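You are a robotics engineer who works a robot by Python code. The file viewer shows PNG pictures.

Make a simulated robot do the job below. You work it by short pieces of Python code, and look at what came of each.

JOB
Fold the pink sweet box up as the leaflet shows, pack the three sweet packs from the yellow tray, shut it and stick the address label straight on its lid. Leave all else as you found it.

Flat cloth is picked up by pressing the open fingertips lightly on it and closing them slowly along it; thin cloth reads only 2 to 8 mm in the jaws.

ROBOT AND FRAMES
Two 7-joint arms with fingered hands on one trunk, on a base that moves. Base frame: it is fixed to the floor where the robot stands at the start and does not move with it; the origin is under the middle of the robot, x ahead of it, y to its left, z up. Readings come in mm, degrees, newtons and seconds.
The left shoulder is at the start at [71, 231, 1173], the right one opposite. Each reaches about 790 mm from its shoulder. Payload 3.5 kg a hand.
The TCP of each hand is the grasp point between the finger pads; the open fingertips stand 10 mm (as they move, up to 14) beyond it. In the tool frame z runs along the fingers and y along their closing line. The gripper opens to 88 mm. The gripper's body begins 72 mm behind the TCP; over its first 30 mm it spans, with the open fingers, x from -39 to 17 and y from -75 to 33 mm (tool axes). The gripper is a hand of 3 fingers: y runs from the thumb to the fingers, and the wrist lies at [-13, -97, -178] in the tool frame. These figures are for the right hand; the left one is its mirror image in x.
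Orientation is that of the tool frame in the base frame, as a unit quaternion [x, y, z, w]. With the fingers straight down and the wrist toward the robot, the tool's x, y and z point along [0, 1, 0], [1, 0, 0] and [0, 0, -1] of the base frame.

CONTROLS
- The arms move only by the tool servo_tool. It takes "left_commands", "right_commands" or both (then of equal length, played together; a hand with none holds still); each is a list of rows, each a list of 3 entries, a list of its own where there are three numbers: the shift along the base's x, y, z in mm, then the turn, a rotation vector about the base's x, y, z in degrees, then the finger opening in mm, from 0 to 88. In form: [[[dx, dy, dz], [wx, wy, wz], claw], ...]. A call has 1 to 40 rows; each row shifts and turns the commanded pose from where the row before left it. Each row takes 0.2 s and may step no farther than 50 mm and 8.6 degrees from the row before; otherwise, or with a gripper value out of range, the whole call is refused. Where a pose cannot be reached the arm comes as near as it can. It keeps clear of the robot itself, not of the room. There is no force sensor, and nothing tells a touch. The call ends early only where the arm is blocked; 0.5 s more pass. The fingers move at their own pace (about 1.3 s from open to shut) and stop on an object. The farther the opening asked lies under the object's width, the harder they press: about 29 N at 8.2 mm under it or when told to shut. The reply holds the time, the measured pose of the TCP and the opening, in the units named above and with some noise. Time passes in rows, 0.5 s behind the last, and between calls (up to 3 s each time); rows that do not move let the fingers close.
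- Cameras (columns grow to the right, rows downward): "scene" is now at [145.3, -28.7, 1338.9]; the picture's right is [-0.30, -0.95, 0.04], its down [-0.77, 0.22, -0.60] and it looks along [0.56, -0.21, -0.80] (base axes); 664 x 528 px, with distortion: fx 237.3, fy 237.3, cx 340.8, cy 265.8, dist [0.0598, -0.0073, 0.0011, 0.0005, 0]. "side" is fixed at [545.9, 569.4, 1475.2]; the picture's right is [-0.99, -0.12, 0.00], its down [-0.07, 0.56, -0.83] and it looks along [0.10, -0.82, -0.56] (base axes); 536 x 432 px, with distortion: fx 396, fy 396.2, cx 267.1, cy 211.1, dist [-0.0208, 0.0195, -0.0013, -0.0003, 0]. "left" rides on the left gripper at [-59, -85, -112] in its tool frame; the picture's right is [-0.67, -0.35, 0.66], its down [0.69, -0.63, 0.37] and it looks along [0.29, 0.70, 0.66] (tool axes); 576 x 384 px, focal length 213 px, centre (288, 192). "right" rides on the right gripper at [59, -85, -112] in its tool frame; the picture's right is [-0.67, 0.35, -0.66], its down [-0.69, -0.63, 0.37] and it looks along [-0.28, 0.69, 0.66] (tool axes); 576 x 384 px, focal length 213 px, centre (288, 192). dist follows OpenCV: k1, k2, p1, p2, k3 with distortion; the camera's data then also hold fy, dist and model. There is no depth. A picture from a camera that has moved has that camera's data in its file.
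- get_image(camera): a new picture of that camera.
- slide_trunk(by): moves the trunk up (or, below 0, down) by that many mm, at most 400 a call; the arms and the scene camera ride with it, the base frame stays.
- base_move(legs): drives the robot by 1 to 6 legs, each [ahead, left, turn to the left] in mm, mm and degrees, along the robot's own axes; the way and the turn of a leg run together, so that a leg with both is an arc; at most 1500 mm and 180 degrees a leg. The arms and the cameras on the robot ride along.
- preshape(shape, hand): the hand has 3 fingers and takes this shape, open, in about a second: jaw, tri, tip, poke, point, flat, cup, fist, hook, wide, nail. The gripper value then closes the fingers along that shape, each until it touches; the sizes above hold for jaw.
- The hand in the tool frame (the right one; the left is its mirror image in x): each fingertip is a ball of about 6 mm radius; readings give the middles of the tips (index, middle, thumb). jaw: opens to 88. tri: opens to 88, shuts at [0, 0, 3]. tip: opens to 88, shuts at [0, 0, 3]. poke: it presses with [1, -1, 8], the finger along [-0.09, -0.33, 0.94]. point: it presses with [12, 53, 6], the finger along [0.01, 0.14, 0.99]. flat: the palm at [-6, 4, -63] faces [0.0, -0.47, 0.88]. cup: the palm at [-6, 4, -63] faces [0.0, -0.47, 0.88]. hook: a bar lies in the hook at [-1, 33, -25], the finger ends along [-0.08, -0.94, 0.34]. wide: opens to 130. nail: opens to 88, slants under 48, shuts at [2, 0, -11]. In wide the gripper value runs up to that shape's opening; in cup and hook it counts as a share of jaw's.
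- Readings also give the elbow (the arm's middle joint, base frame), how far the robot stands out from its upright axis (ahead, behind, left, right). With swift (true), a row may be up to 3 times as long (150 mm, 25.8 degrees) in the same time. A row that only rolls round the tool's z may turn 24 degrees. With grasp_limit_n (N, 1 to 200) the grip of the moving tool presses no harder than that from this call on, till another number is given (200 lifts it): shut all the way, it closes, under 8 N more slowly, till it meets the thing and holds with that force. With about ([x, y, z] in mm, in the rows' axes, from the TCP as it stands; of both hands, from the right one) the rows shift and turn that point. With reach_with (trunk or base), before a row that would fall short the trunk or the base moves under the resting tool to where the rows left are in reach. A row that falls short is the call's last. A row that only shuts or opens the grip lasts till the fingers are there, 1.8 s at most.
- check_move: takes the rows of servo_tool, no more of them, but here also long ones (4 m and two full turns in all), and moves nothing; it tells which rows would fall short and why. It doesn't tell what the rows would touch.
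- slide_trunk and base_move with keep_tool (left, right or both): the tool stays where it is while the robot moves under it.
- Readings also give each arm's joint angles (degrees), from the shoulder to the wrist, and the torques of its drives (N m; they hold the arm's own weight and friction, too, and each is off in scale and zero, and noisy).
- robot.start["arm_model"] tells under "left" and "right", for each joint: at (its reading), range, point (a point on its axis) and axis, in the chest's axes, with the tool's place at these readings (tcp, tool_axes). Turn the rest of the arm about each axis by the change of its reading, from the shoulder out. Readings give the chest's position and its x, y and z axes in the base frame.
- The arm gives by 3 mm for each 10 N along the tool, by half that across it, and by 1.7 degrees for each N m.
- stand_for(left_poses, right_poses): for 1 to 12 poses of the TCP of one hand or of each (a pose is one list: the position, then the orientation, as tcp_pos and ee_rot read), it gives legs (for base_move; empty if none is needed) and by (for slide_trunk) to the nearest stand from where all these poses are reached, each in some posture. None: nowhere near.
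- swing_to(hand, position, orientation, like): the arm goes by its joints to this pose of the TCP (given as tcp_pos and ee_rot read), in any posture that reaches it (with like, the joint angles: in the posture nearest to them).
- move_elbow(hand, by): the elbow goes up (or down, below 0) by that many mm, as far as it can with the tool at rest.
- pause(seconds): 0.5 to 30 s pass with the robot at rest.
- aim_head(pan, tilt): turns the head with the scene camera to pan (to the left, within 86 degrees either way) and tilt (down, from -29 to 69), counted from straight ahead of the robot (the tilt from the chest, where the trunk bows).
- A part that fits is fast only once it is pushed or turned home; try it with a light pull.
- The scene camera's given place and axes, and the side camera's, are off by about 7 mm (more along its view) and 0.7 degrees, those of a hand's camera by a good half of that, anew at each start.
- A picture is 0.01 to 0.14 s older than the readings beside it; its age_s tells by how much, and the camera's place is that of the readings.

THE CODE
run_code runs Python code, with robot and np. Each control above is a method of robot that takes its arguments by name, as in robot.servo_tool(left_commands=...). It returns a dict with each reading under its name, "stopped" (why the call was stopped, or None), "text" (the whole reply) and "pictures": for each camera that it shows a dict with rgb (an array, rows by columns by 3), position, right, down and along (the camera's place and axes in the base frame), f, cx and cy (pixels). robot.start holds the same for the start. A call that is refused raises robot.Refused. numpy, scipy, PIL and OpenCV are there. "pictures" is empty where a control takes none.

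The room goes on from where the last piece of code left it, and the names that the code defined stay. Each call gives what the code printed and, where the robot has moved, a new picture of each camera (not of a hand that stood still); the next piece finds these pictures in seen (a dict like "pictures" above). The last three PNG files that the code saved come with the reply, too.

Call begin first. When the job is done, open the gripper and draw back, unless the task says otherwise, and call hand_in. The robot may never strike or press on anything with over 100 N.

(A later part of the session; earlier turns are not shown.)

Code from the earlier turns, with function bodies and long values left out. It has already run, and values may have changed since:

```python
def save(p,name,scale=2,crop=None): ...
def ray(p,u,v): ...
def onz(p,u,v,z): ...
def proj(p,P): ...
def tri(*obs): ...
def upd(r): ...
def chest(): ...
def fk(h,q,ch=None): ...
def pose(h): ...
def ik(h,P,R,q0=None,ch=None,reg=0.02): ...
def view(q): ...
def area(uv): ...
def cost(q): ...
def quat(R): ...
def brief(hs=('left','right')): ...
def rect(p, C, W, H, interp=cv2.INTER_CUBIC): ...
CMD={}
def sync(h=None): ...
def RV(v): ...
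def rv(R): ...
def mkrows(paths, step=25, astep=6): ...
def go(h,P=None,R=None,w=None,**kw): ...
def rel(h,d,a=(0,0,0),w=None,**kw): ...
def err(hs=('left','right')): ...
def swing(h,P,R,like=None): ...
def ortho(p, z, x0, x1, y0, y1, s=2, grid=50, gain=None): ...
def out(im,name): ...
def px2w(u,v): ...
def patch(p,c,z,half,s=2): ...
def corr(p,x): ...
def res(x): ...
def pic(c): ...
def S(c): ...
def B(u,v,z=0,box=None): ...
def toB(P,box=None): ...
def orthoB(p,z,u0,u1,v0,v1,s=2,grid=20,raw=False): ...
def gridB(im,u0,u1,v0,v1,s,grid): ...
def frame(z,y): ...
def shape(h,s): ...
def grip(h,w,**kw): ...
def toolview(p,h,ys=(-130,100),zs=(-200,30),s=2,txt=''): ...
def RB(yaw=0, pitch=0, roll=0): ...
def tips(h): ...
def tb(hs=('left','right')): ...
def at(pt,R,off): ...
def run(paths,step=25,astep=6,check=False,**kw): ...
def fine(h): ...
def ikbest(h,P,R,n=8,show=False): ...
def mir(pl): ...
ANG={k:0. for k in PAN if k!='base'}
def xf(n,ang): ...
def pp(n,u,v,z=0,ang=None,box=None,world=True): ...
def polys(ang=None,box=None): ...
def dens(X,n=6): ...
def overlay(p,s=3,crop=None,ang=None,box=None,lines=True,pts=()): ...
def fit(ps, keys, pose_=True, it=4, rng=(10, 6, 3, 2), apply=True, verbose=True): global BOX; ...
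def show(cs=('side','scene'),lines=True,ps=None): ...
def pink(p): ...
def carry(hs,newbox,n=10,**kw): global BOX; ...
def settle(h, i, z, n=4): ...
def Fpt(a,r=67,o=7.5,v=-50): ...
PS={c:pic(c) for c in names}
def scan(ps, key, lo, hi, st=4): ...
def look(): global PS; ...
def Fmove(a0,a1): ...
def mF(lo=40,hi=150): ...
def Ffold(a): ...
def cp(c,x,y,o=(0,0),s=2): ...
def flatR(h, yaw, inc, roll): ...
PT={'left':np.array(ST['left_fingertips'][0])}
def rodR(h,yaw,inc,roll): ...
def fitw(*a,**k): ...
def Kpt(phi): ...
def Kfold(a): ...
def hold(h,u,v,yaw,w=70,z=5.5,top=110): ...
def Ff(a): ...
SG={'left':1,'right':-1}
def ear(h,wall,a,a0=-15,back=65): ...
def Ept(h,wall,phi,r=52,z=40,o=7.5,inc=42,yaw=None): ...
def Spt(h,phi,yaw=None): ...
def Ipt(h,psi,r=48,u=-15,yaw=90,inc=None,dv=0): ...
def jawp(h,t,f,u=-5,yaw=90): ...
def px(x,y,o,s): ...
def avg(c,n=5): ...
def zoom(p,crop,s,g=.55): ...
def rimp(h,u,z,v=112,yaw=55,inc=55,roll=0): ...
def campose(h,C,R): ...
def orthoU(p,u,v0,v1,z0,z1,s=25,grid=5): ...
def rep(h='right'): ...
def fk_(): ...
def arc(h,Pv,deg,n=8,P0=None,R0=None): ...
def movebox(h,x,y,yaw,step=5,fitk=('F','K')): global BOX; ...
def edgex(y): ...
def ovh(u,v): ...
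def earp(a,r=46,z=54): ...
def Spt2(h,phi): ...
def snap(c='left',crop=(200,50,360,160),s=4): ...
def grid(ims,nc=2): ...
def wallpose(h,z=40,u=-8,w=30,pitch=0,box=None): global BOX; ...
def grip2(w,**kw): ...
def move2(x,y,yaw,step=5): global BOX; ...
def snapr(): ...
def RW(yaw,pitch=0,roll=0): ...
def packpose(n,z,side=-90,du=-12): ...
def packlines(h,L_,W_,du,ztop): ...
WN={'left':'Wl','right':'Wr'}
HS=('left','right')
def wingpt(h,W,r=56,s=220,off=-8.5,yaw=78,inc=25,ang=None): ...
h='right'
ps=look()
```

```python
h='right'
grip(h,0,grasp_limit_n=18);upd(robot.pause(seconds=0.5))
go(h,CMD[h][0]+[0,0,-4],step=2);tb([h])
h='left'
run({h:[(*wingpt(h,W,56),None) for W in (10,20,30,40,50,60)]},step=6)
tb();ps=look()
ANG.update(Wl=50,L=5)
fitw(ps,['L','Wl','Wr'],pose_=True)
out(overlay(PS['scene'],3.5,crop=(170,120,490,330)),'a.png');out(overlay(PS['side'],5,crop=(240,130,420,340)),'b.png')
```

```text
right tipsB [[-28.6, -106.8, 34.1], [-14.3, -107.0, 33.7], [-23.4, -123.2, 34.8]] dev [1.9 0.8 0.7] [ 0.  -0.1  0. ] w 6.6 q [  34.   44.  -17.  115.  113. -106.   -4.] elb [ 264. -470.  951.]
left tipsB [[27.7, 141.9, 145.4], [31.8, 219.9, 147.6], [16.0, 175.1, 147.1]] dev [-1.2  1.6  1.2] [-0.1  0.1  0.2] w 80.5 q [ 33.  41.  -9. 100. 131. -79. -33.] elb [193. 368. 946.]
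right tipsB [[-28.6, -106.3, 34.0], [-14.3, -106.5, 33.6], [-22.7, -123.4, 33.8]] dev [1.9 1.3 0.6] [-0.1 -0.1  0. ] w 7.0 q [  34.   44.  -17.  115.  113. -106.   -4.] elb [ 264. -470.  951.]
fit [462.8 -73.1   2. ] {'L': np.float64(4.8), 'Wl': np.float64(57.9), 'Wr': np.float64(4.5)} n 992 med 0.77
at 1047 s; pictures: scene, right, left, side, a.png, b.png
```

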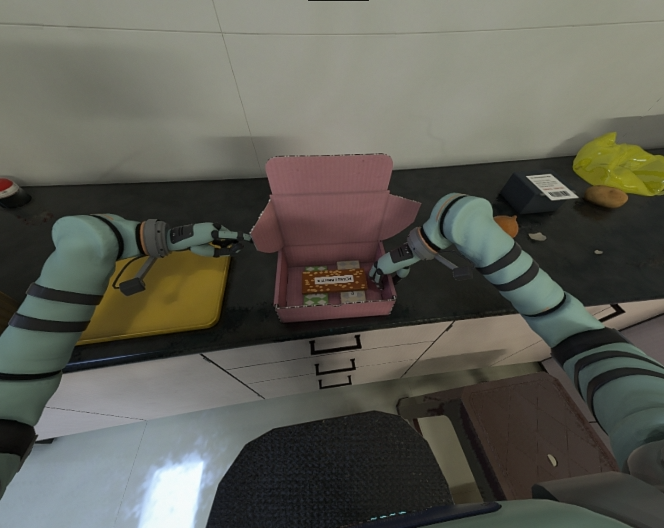

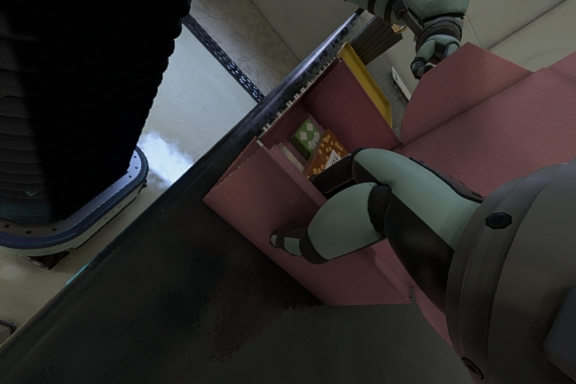

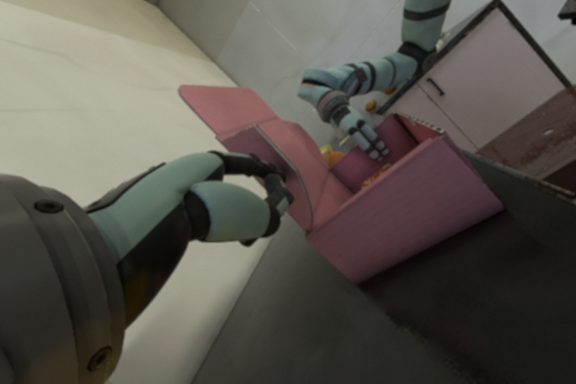

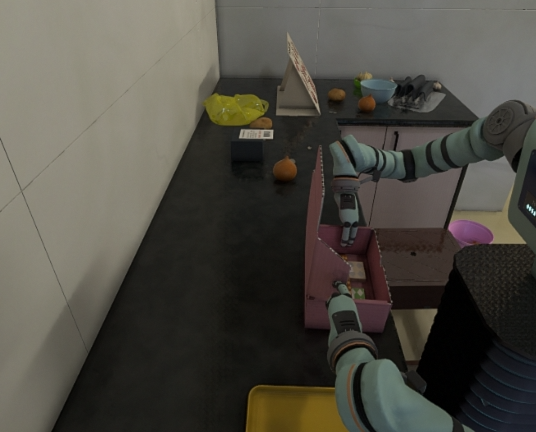

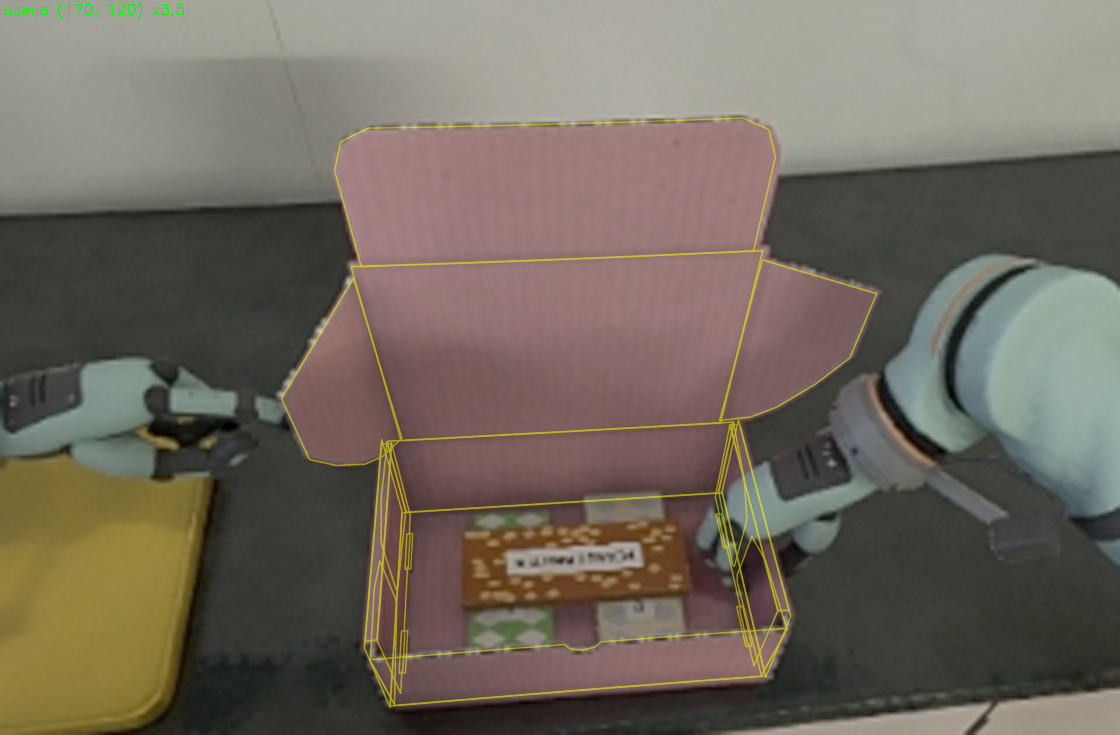

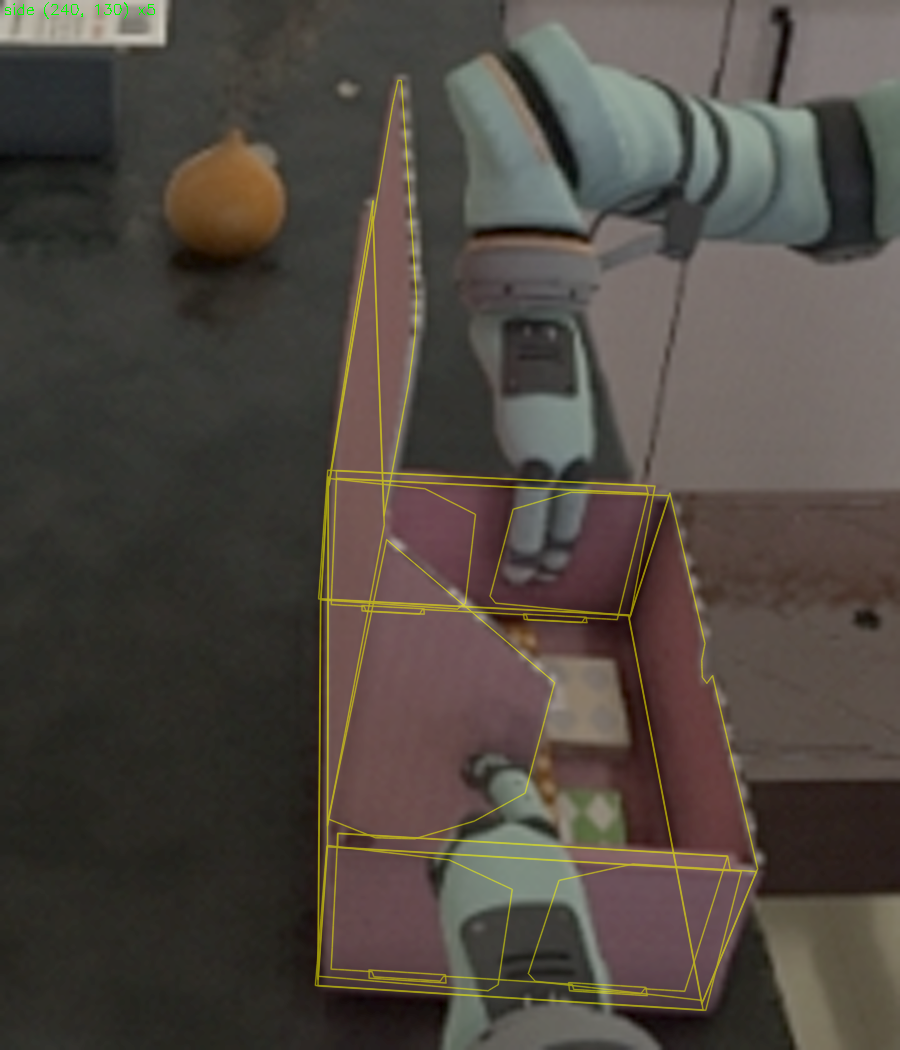

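```python
h='left'
run({h:[(*wingpt(h,W,54,ang={'L':2}),None) for W in (70,80,90,97)]},step=5)
ps=look();ANG.update(Wl=95,L=1);fitw(ps,['L','Wl','Wr'],pose_=True)
a=overlay(PS['scene'],3.5,crop=(170,120,490,330))
run({h:[(*wingpt(h,W,54),None) for W in (88,76,64,52)]},step=5)
go(h,*wingpt(h,52,54,off=-45),step=15)
ps=look();ANG.update(Wl=72,L=1);fitw(ps,['L','Wl','Wr'],pose_=True)
out(a,'a.png');out(overlay(PS['scene'],3.5,crop=(170,120,490,330)),'b.png')
```

```text
fit [462.2 -73.4   2.6] {'L': np.float64(4.0), 'Wl': np.float64(97.5), 'Wr': np.float64(5.8)} n 992 med 0.86
fit [461.5 -73.1   2.7] {'L': np.float64(1.0), 'Wl': np.float64(60.7), 'Wr': np.float64(8.1)} n 978 med 0.83
at 1053 s; pictures: scene, left, side, a.png, b.png
```

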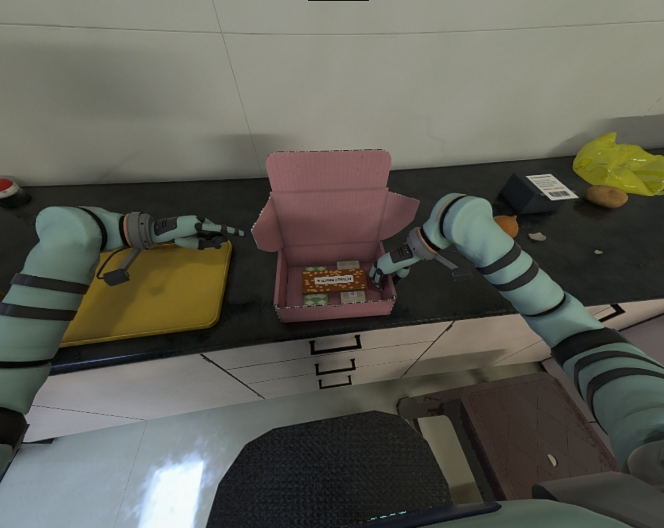

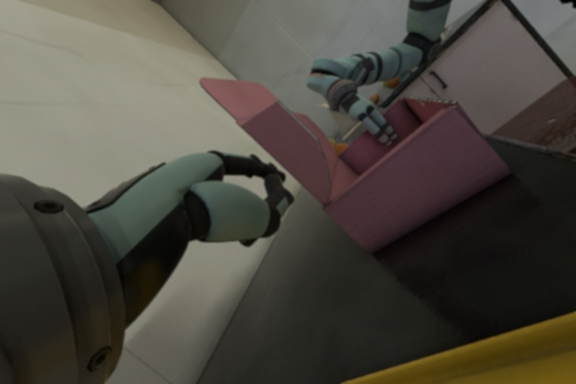

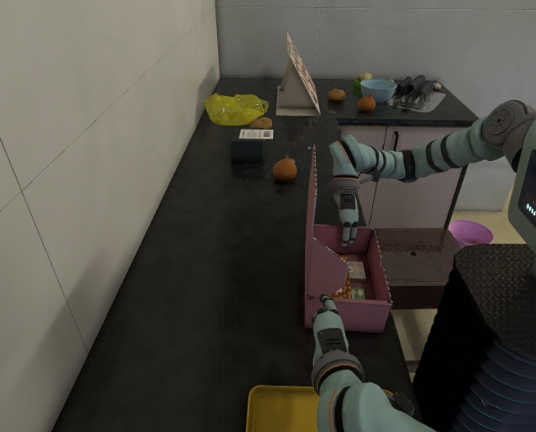

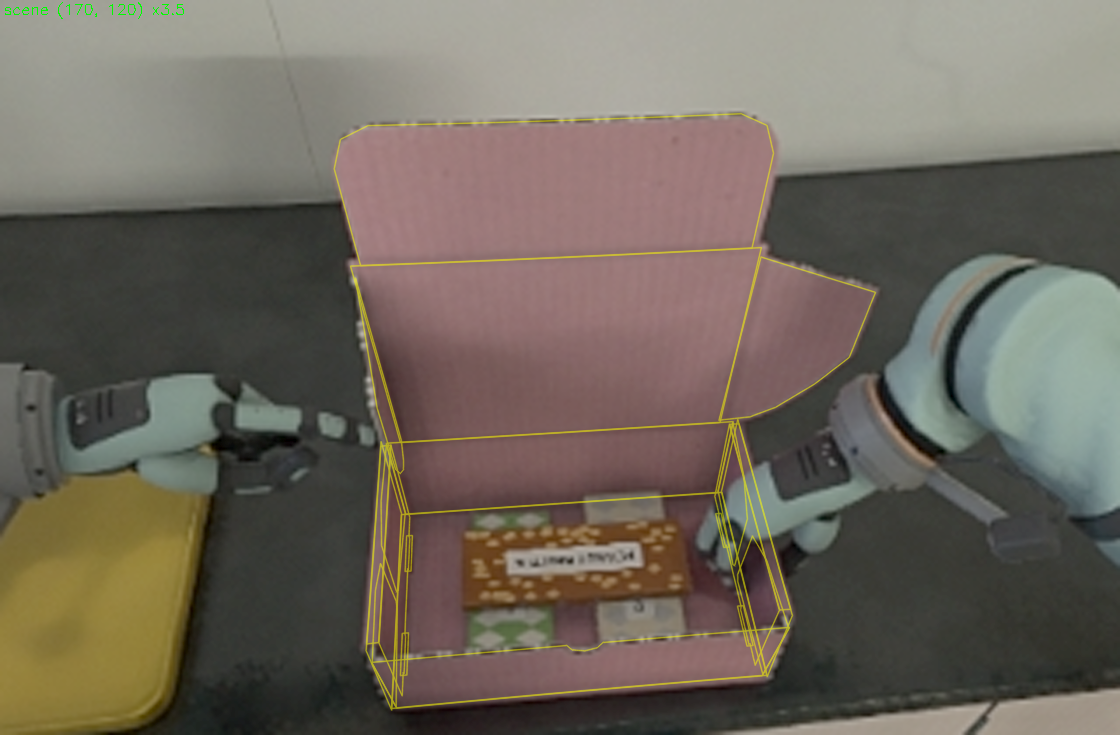

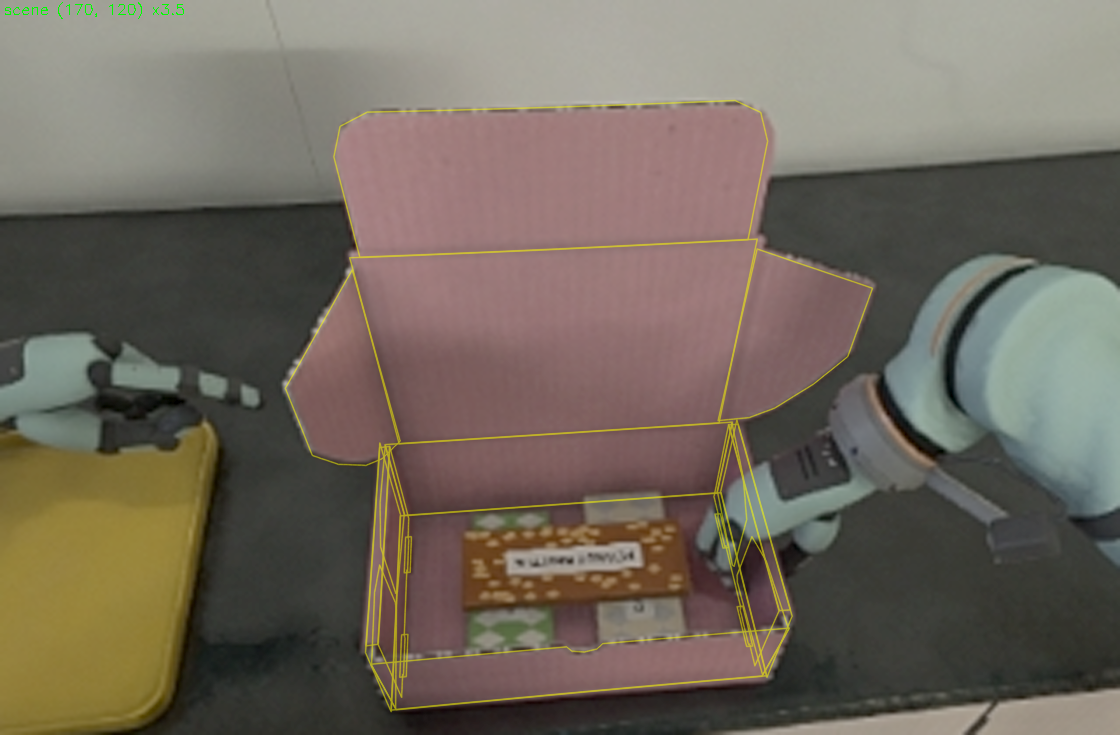

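```python
BOX=[462.5,-73.3,2.2];ANG.update(Wl=60,Wr=6,L=1,K=89.3,F=84.5)
h='left'
run({h:[(B(10,250,150),None,None),(B(-45,215,150),RB(-88,10),None)]},step=20);shape(h,'jaw')
go(h,*wallpose(h,z=115,u=-45,w=36));fine(h);go(h,*wallpose(h,z=40,u=-45,w=36),step=10);fine(h)
grip(h,0,grasp_limit_n=18);upd(robot.pause(seconds=0.5));go(h,CMD[h][0]+[0,0,-4],step=2);tb([h])
h='right'
for w in (10,18,32): grip(h,w)
go(h,B(-25,-115,115),step=10);go(h,B(-20,-240,150),RB(80,25),step=20)
shape(h,'point');grip(h,0,grasp_limit_n=25)
run({h:[(*wingpt(h,0,150,off=20),None),(*wingpt(h,0,110,off=-24),None),(*wingpt(h,0,57,off=-22),None)]},step=15);fine(h)
tb();ps=look();fitw(ps,['L','Wl','Wr'],pose_=True,apply=False)
out(overlay(PS['scene'],3.5,crop=(170,120,490,330)),'a.png')
```

```text
left tipsB [[-50.5, 107.9, 35.8], [-34.8, 107.5, 37.7], [-47.4, 123.7, 37.7]] dev [-0.6  1.   3.4] [0.2 0.3 0.1] w 6.1 q [ 50.  44. -40. 114. 108. -90.  -2.] elb [253. 358. 994.]
left tipsB [[-51.4, 109.1, 33.8], [-34.8, 106.5, 35.0], [-44.7, 125.5, 36.8]] dev [0.3 1.1 2. ] [0.3 0.2 0.2] w 5.0 q [ 50.  44. -40. 114. 108. -90.  -2.] elb [253. 358. 994.]
right tipsB [[97.3, -162.8, 143.6], [100.5, -241.2, 144.8], [85.4, -195.6, 143.1]] dev [ 0.9  0.1 -1.2] [ 0.4  0.  -0.3] w 0.1 q [  36.   37.   10.   81.  137. -104.  -31.] elb [ 276. -449.  950.]
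fit [460.8 -74.7   0.4] {'L': np.float64(1.1), 'Wl': np.float64(59.4), 'Wr': np.float64(3.1)} n 1060 med 0.7
at 1078 s; pictures: scene, right, left, side, a.png
```

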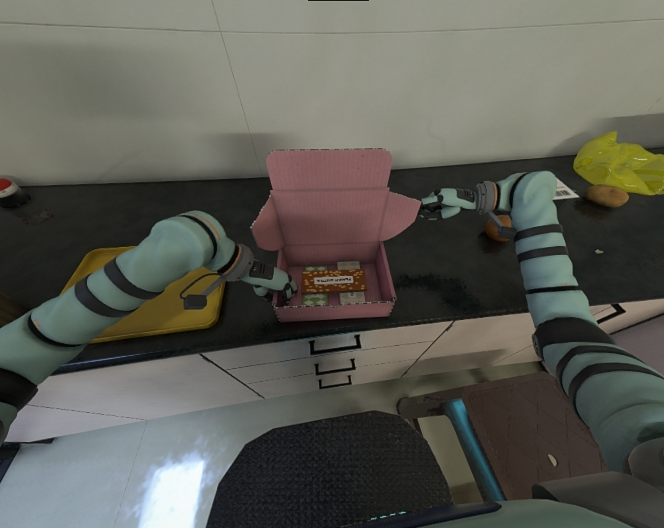

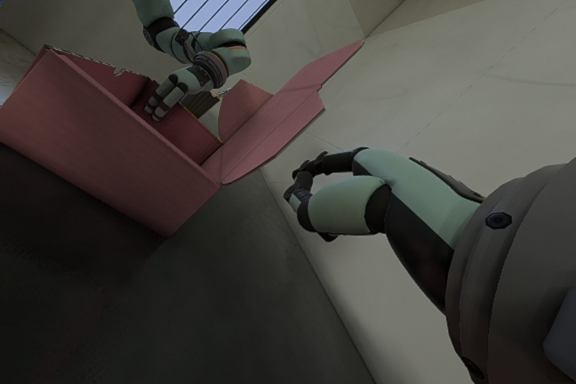

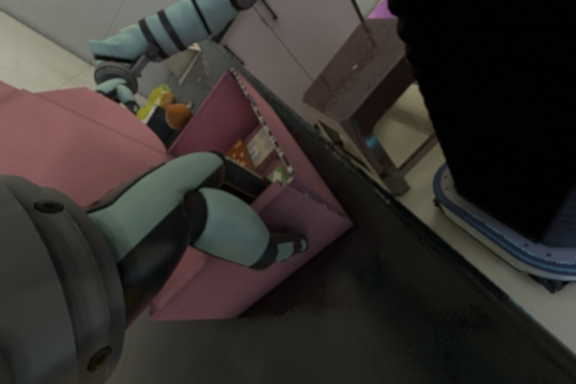

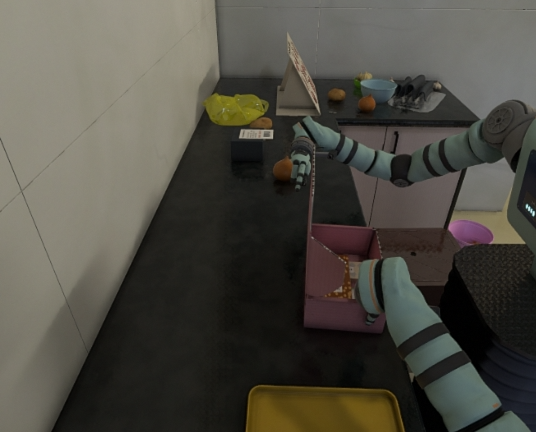

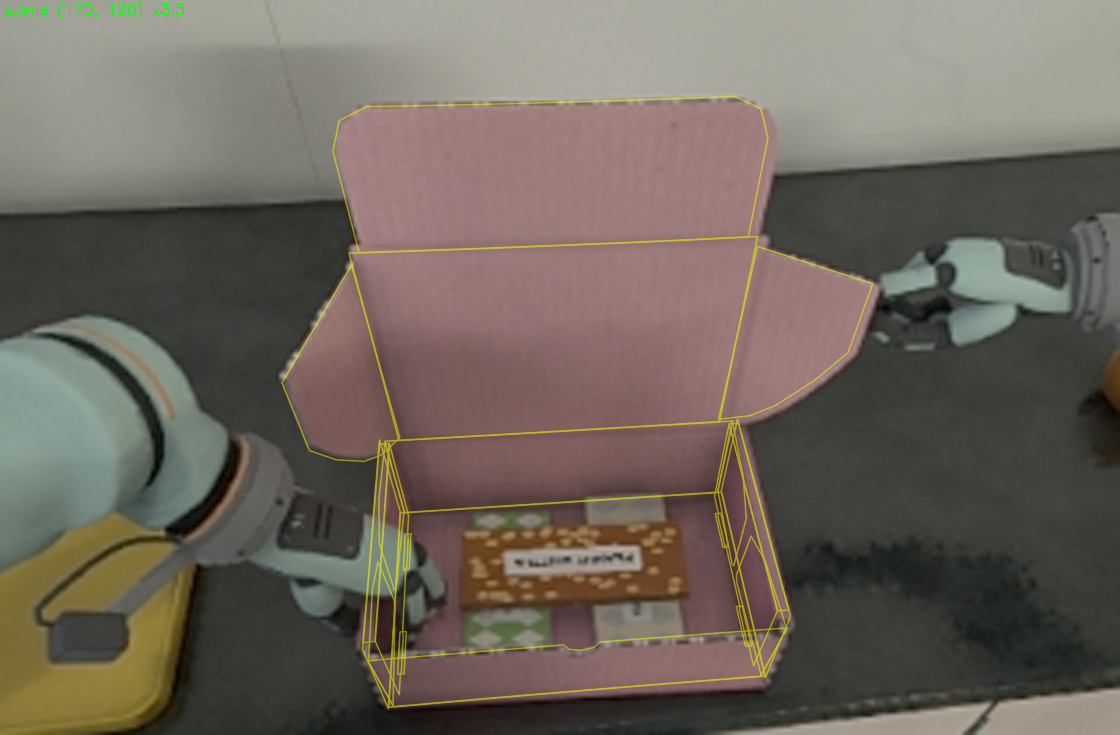

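```python
BOX=[461,-74.5,0.7]
h='right'
run({h:[(*wingpt(h,W,56,ang={'L':1+3*min(W/30,1)}),None) for W in (5,15,25,35,45,55)]},step=6)
ps=look();ANG.update(Wr=52,L=5);fitw(ps,['L','Wl','Wr'],pose_=True)
run({h:[(*wingpt(h,W,54,ang={'L':3}),None) for W in (65,75,85,92,98)]},step=5)
ps=look();ANG.update(Wr=95,L=3);fitw(ps,['L','Wl','Wr'],pose_=True)
a=overlay(PS['scene'],3.5,crop=(170,120,490,330))
run({h:[(*wingpt(h,W,54),None) for W in (88,76,64,52)]},step=5)
go(h,*wingpt(h,52,54,off=-45),step=15)
ps=look();ANG.update(Wr=62,L=1);fitw(ps,['L','Wl','Wr'],pose_=True)
out(a,'a.png');out(overlay(PS['scene'],3.5,crop=(170,120,490,330)),'b.png');tb()
```

```text
fit [446.5 -79.   -5. ] {'L': np.float64(11.2), 'Wl': np.float64(59.3), 'Wr': np.float64(17.3)} n 996 med 0.68
fit [426.7 -74.4 -13.1] {'L': np.float64(16.1), 'Wl': np.float64(60.5), 'Wr': np.float64(13.5)} n 718 med 0.59
fit [402.3 -78.8 -25.2] {'L': np.float64(8.8), 'Wl': np.float64(58.6), 'Wr': np.float64(23.2)} n 554 med 0.67
left tipsB [[-44.0, 110.5, 35.2], [-27.8, 108.4, 33.3], [-44.4, 125.8, 34.7]] dev [0.  2.  0.2] [ 0.3  0.5 -0.3] w 5.9 q [ 49.  44. -40. 114. 108. -90.  -3.] elb [252. 361. 993.]
right tipsB [[102.8, -149.4, 141.0], [122.1, -224.3, 142.9], [98.2, -184.0, 142.9]] dev [ 4.3 -1.6  3.6] [ 0.5  0.1 -0. ] w 80.5 q [  2.  33.  26. 123. 127. -90. -21.] elb [ 106. -474.  892.]
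at 1091 s; pictures: scene, right, side, a.png, b.png
```

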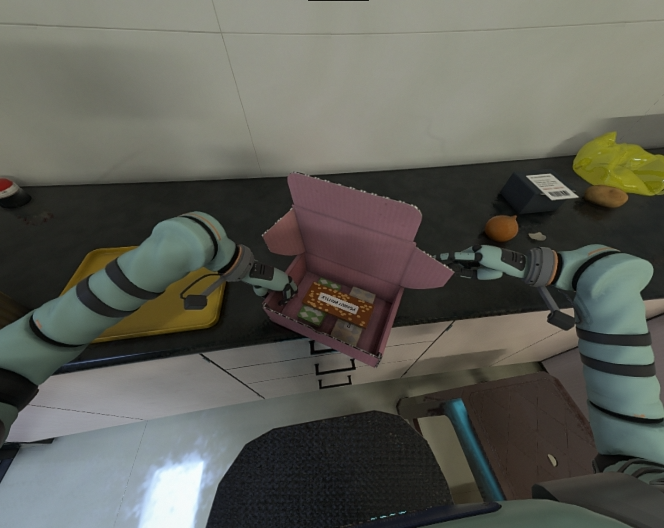

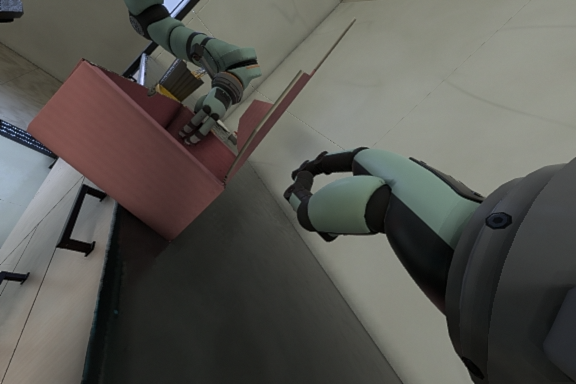

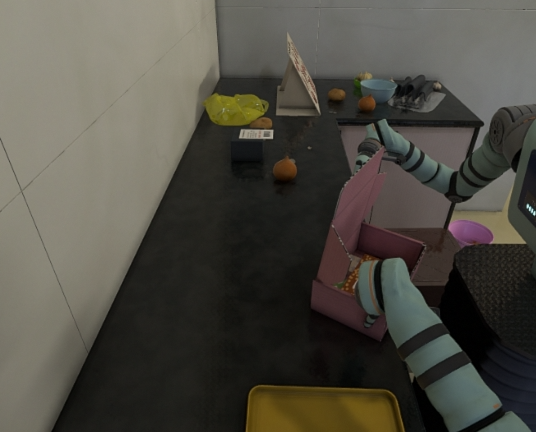

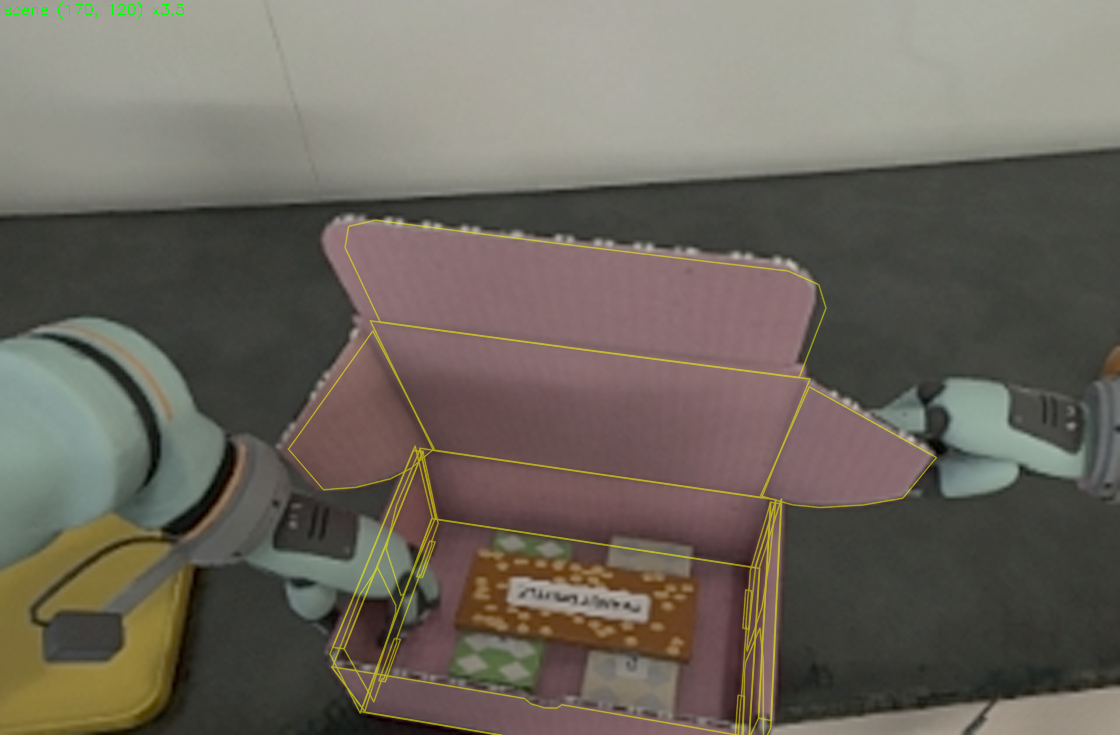

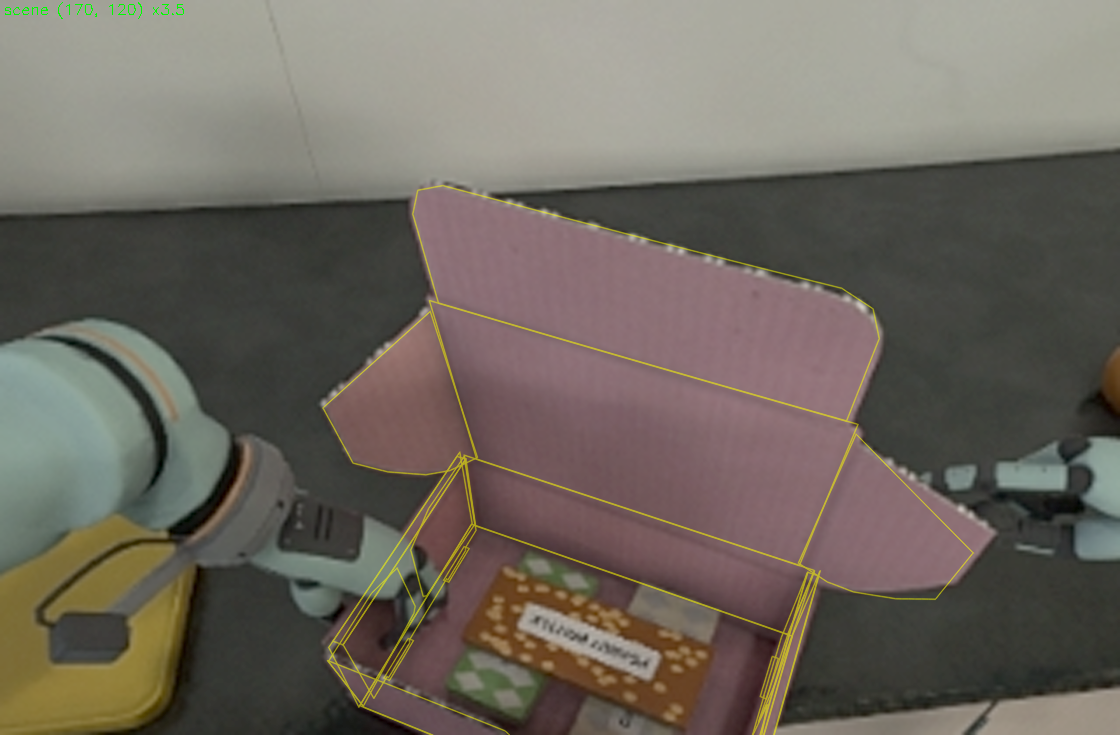

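```python
ANG.update(Wr=12)
fitw(ps,['K','L','Wl','Wr'],pose_=True,apply=False)
fitw(ps,['L','Wl','Wr'],pose_=True)
print('overhang',[round(float(ovh(u,v)),0) for u,v in ((-75,-118),(74,-118),(-75,118),(0,0))])
h='right'
go(h,CMD[h][0]+B(10,-70,30)-B(0,0,0),step=15)
r=upd(robot.base_move(legs=[[-90,0,0]],keep_tool='both'));print(r['stopped'],r['robot x, y, heading'])
sync('left');sync('right');print(CMD['left'][2],CMD['right'][2])
for z in (115,40):
    P,R,w=wallpose(h,z=z,u=-5);q,e=ik(h,P,R);print(q.round(0),round(e,1))
tb();ps=look();fitw(ps,['L','Wl','Wr'],pose_=True)
out(overlay(PS['scene'],3.5,crop=(170,120,490,360)),'a.png')
```

```text
fit [399.  -77.1 -27.1] {'K': np.float64(90.8), 'L': np.float64(6.5), 'Wl': np.float64(59.3), 'Wr': np.float64(6.5)} n 1026 med 0.56
fit [398.8 -76.8 -27.2] {'L': np.float64(8.5), 'Wl': np.float64(60.7), 'Wr': np.float64(7.9)} n 1037 med 0.69
overhang [81.0, -46.0, -44.0, -45.0]
None [-75.1, -74.6, 4.6]
0.0 0.0
[  39.   45.  -15.  131.  104. -112.   41.] 0.0
[  26.   32.  -13.  128.   91. -113.   28.] 0.0
left tipsB [[-42.5, 107.3, 35.1], [-25.9, 107.0, 34.1], [-44.1, 122.5, 34.3]] dev [0. 0. 0.] [0. 0. 0.] w 7.3 q [ 58.  38. -39.  91. 113. -94. -15.] elb [ 205.  311. 1008.]
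right tipsB [[123.1, -216.5, 170.3], [144.8, -290.9, 172.2], [119.6, -251.3, 172.2]] dev [0. 0. 0.] [0. 0. 0.] w 80.5 q [ 13.  43.  26. 104. 136. -94. -23.] elb [  81. -514.  935.]
fit [407.1 -80.1 -23.5] {'L': np.float64(7.2), 'Wl': np.float64(62.4), 'Wr': np.float64(8.6)} n 1005 med 0.81
at 1096 s; pictures: scene, right, side, a.png
```

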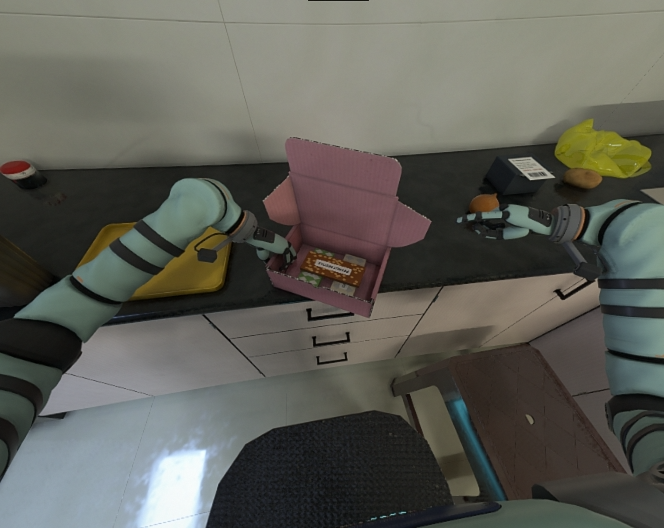

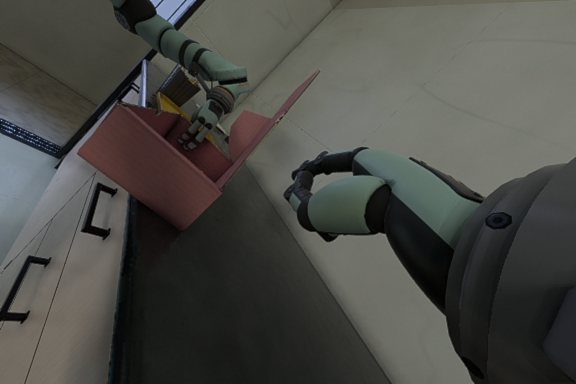

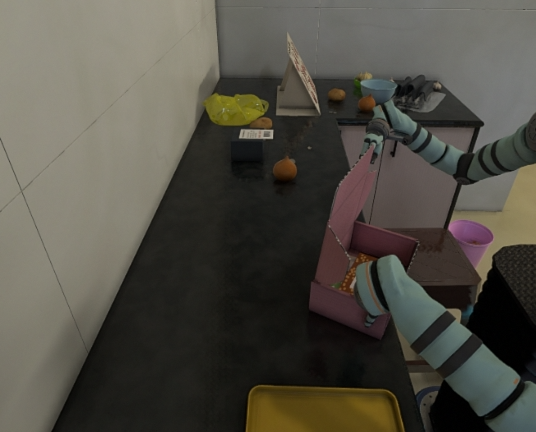

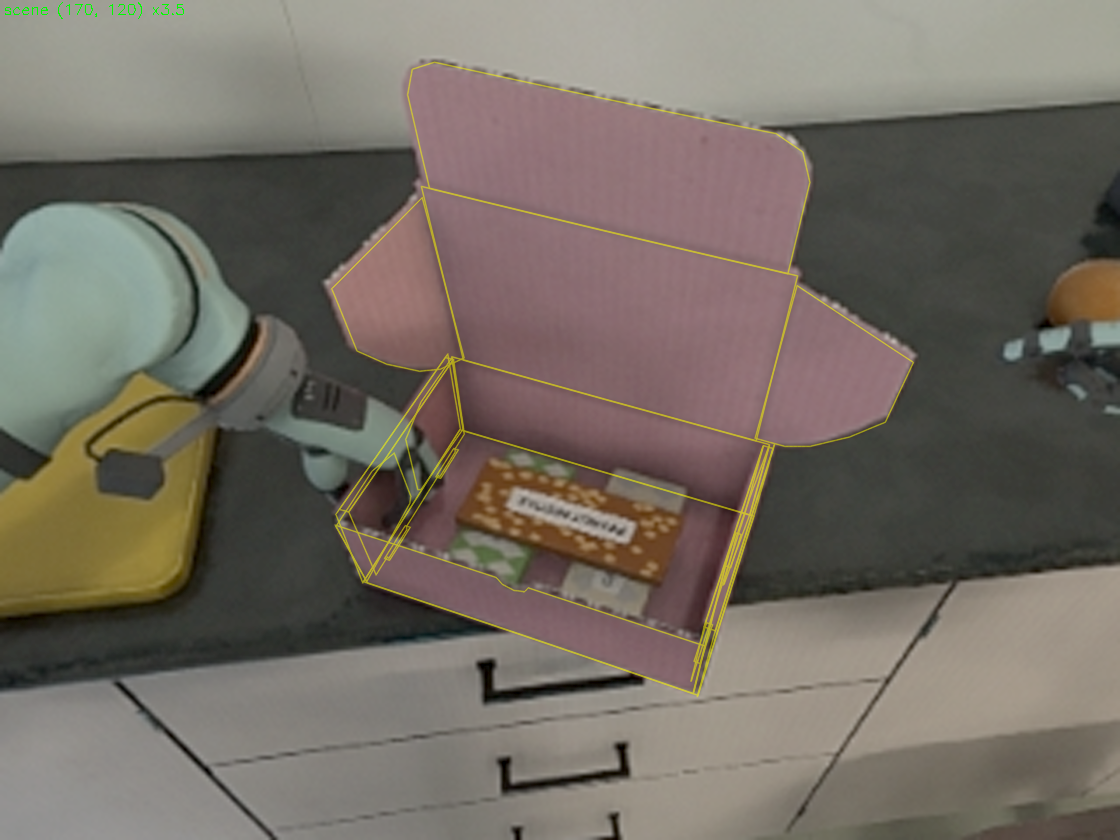

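```python
h='right'
run({h:[(B(60,-290,170),RB(85,25),None),(B(-25,-250,160),RB(90,10),None)]},step=20);shape(h,'jaw')
go(h,*wallpose(h,z=115,u=-25,w=40));fine(h)
ps=look();fitw(ps,['L','Wl','Wr'],pose_=True)
assert abs(BOX[2]+23.5)<3
go(h,*wallpose(h,z=112,u=-25,w=40));go(h,*wallpose(h,z=42,u=-25,w=40),step=10);fine(h)
tb();ps=look();fitw(ps,['L','Wl','Wr'],pose_=True)
out(overlay(PS['scene'],3.5,crop=(170,120,490,360)),'a.png')
```

```text
fit [406.6 -80.3 -23.3] {'L': np.float64(6.7), 'Wl': np.float64(59.4), 'Wr': np.float64(9.1)} n 829 med 0.67
left tipsB [[-43.7, 110.6, 35.1], [-30.1, 108.8, 33.8], [-44.0, 126.4, 31.6]] dev [-0.   0.5  0. ] [ 0.1  0.1 -0.1] w 6.8 q [ 58.  38. -39.  91. 114. -94. -15.] elb [ 203.  311. 1008.]
right tipsB [[-30.7, -90.2, 40.6], [-15.6, -89.6, 40.9], [-26.7, -142.2, 40.3]] dev [-0.9 -0.8  1. ] [ 0.   0.1 -0.1] w 39.1 q [ 35.  52. -27. 129.  91. -89.  25.] elb [ 172. -504.  983.]
fit [407.  -79.5 -23.2] {'L': np.float64(6.7), 'Wl': np.float64(59.4), 'Wr': np.float64(9.1)} n 768 med 0.75
at 1106 s; pictures: scene, right, side, a.png
```

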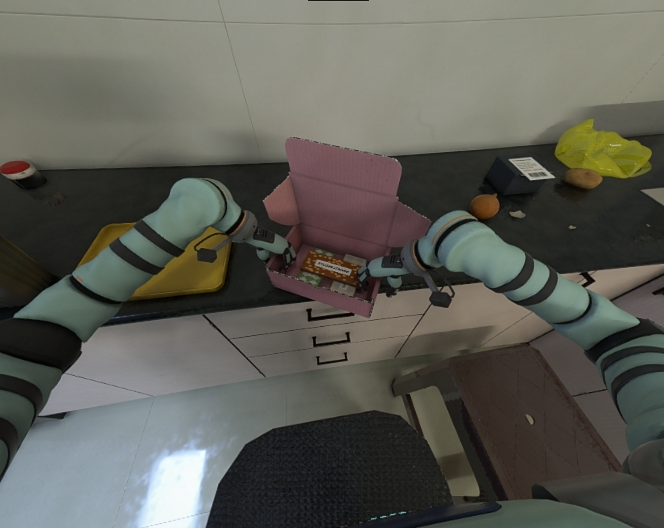

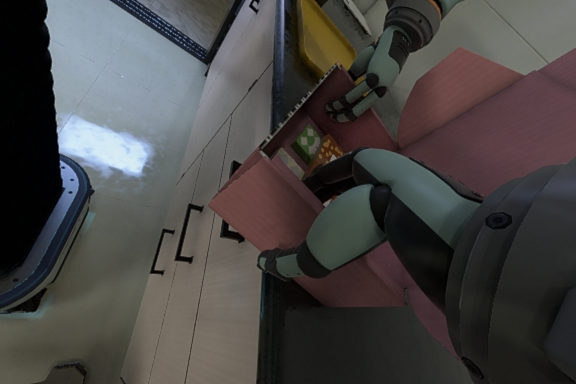

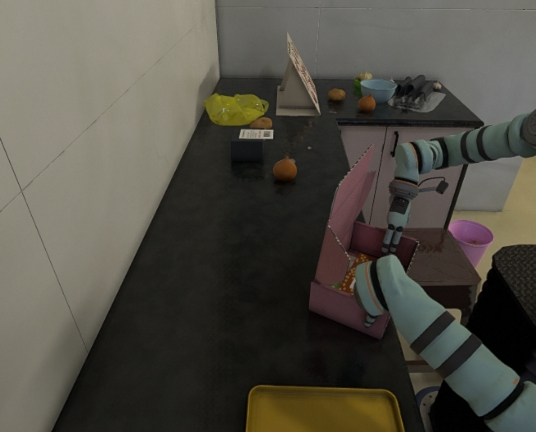

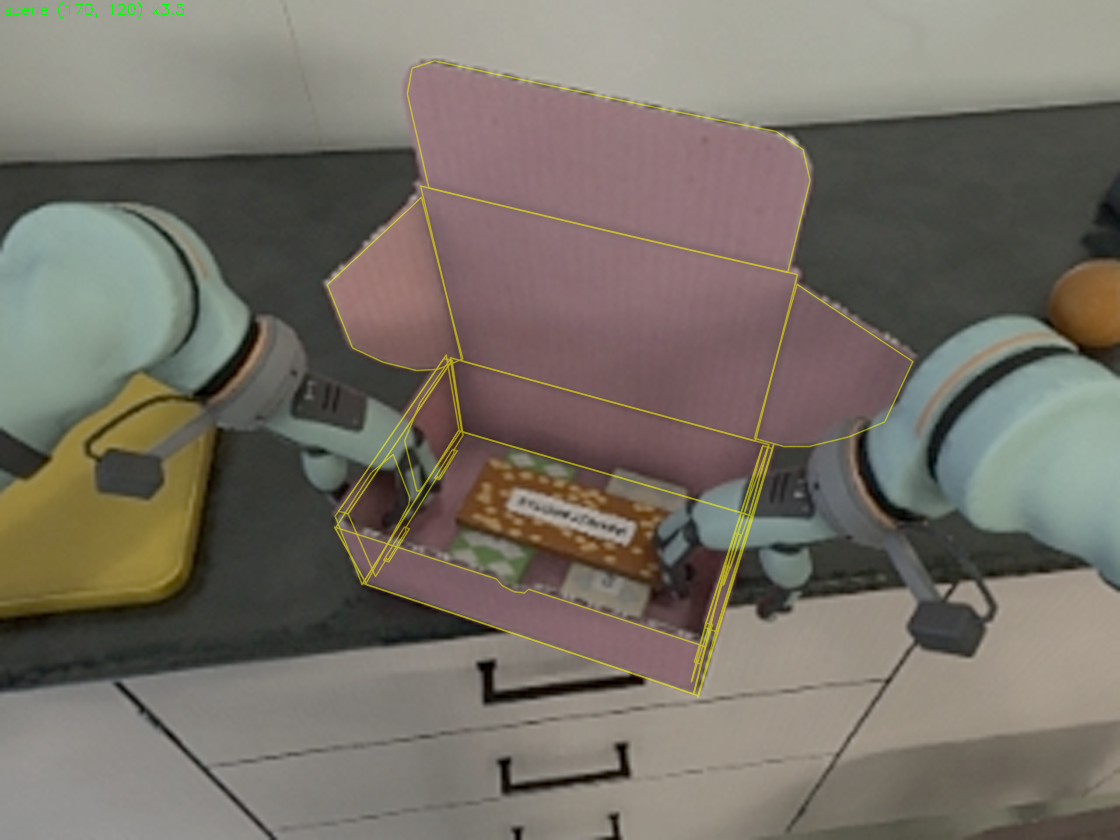

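```python
grip('left',0,grasp_limit_n=8)
grip('right',0,grasp_limit_n=10);upd(robot.pause(seconds=0.8));tb()
Pv=B(-44,117,0);h='right'
P0,R0=CMD[h][0].copy(),CMD[h][1].copy();P0[2]=pose(h)[0][2]+0.5
a=24.5;n=12
run({h:[(Pv+RV([0,0,a*k/n])@(P0-Pv),RV([0,0,a*k/n])@R0,None) for k in range(1,n+1)]},step=6,astep=2)
C=Pv+RV([0,0,a])@(B(0,0,0)-Pv);BOX=[C[0],C[1],BOX[2]+a];print(BOX)
ps=look();fitw(ps,['L','Wl','Wr'],pose_=True);tb()
assert abs(BOX[2]-1)<4
move2(490,-75,4.0)
ps=look();fitw(ps,['F','K','L','Wl','Wr'],pose_=True);tb()
out(overlay(PS['scene'],3.5,crop=(170,100,490,320)),'a.png')
```

```text
left tipsB [[-42.6, 107.6, 34.2], [-27.8, 107.5, 33.9], [-44.4, 124.3, 34.2]] dev [ 0.5 -0.4  1. ] [-0.   0.1 -0.1] w 6.4 q [ 58.  38. -39.  91. 114. -94. -15.] elb [ 203.  311. 1008.]
right tipsB [[-30.8, -106.9, 38.8], [-16.8, -105.5, 39.6], [-25.9, -124.4, 40.9]] dev [-0.5  0.3  0.9] [ 0.   0.1 -0.1] w 5.5 q [ 35.  52. -27. 128.  91. -89.  25.] elb [ 172. -504.  983.]
[np.float64(459.3317314522805), np.float64(-70.66066184592243), np.float64(1.2559443664641208)]
fit [460.6 -70.5   1.6] {'L': np.float64(7.1), 'Wl': np.float64(59.6), 'Wr': np.float64(5.7)} n 950 med 0.64
left tipsB [[-46.6, 107.0, 33.7], [-34.3, 104.5, 33.6], [-41.1, 124.1, 33.9]] dev [ 0.6 -0.6  0.9] [-0.1 -0.   0.1] w 5.1 q [ 58.  38. -39.  91. 113. -94. -15.] elb [ 203.  311. 1008.]
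right tipsB [[-32.2, -105.8, 39.8], [-18.4, -106.3, 39.6], [-27.8, -124.1, 40.8]] dev [-0.3  0.6 -0.6] [-0.1 -0.  -0.4] w 5.2 q [ 49.  45. -28.  95. 116. -98. -14.] elb [ 233. -459. 1003.]
fit [488.6 -75.1   4. ] {'F': np.float64(87.1), 'K': np.float64(86.5), 'L': np.float64(10.8), 'Wl': np.float64(58.2), 'Wr': np.float64(5.8)} n 927 med 0.51
left tipsB [[-48.1, 105.5, 35.1], [-33.2, 103.5, 34.0], [-41.4, 123.0, 33.3]] dev [ 0.1 -0.8  0.6] [-0.1  0.1  0.1] w 5.7 q [ 60.  35. -39.  85. 112. -93. -16.] elb [ 216.  296. 1014.]
right tipsB [[-31.5, -106.3, 40.1], [-17.6, -106.7, 39.9], [-27.0, -124.5, 41.1]] dev [-0.8  0.1 -0.3] [ 0.1  0.1 -0.1] w 5.2 q [  54.   43.  -29.   84.  119. -101.  -22.] elb [ 253. -441. 1014.]
at 1117 s; pictures: scene, right, left, side, a.png
```

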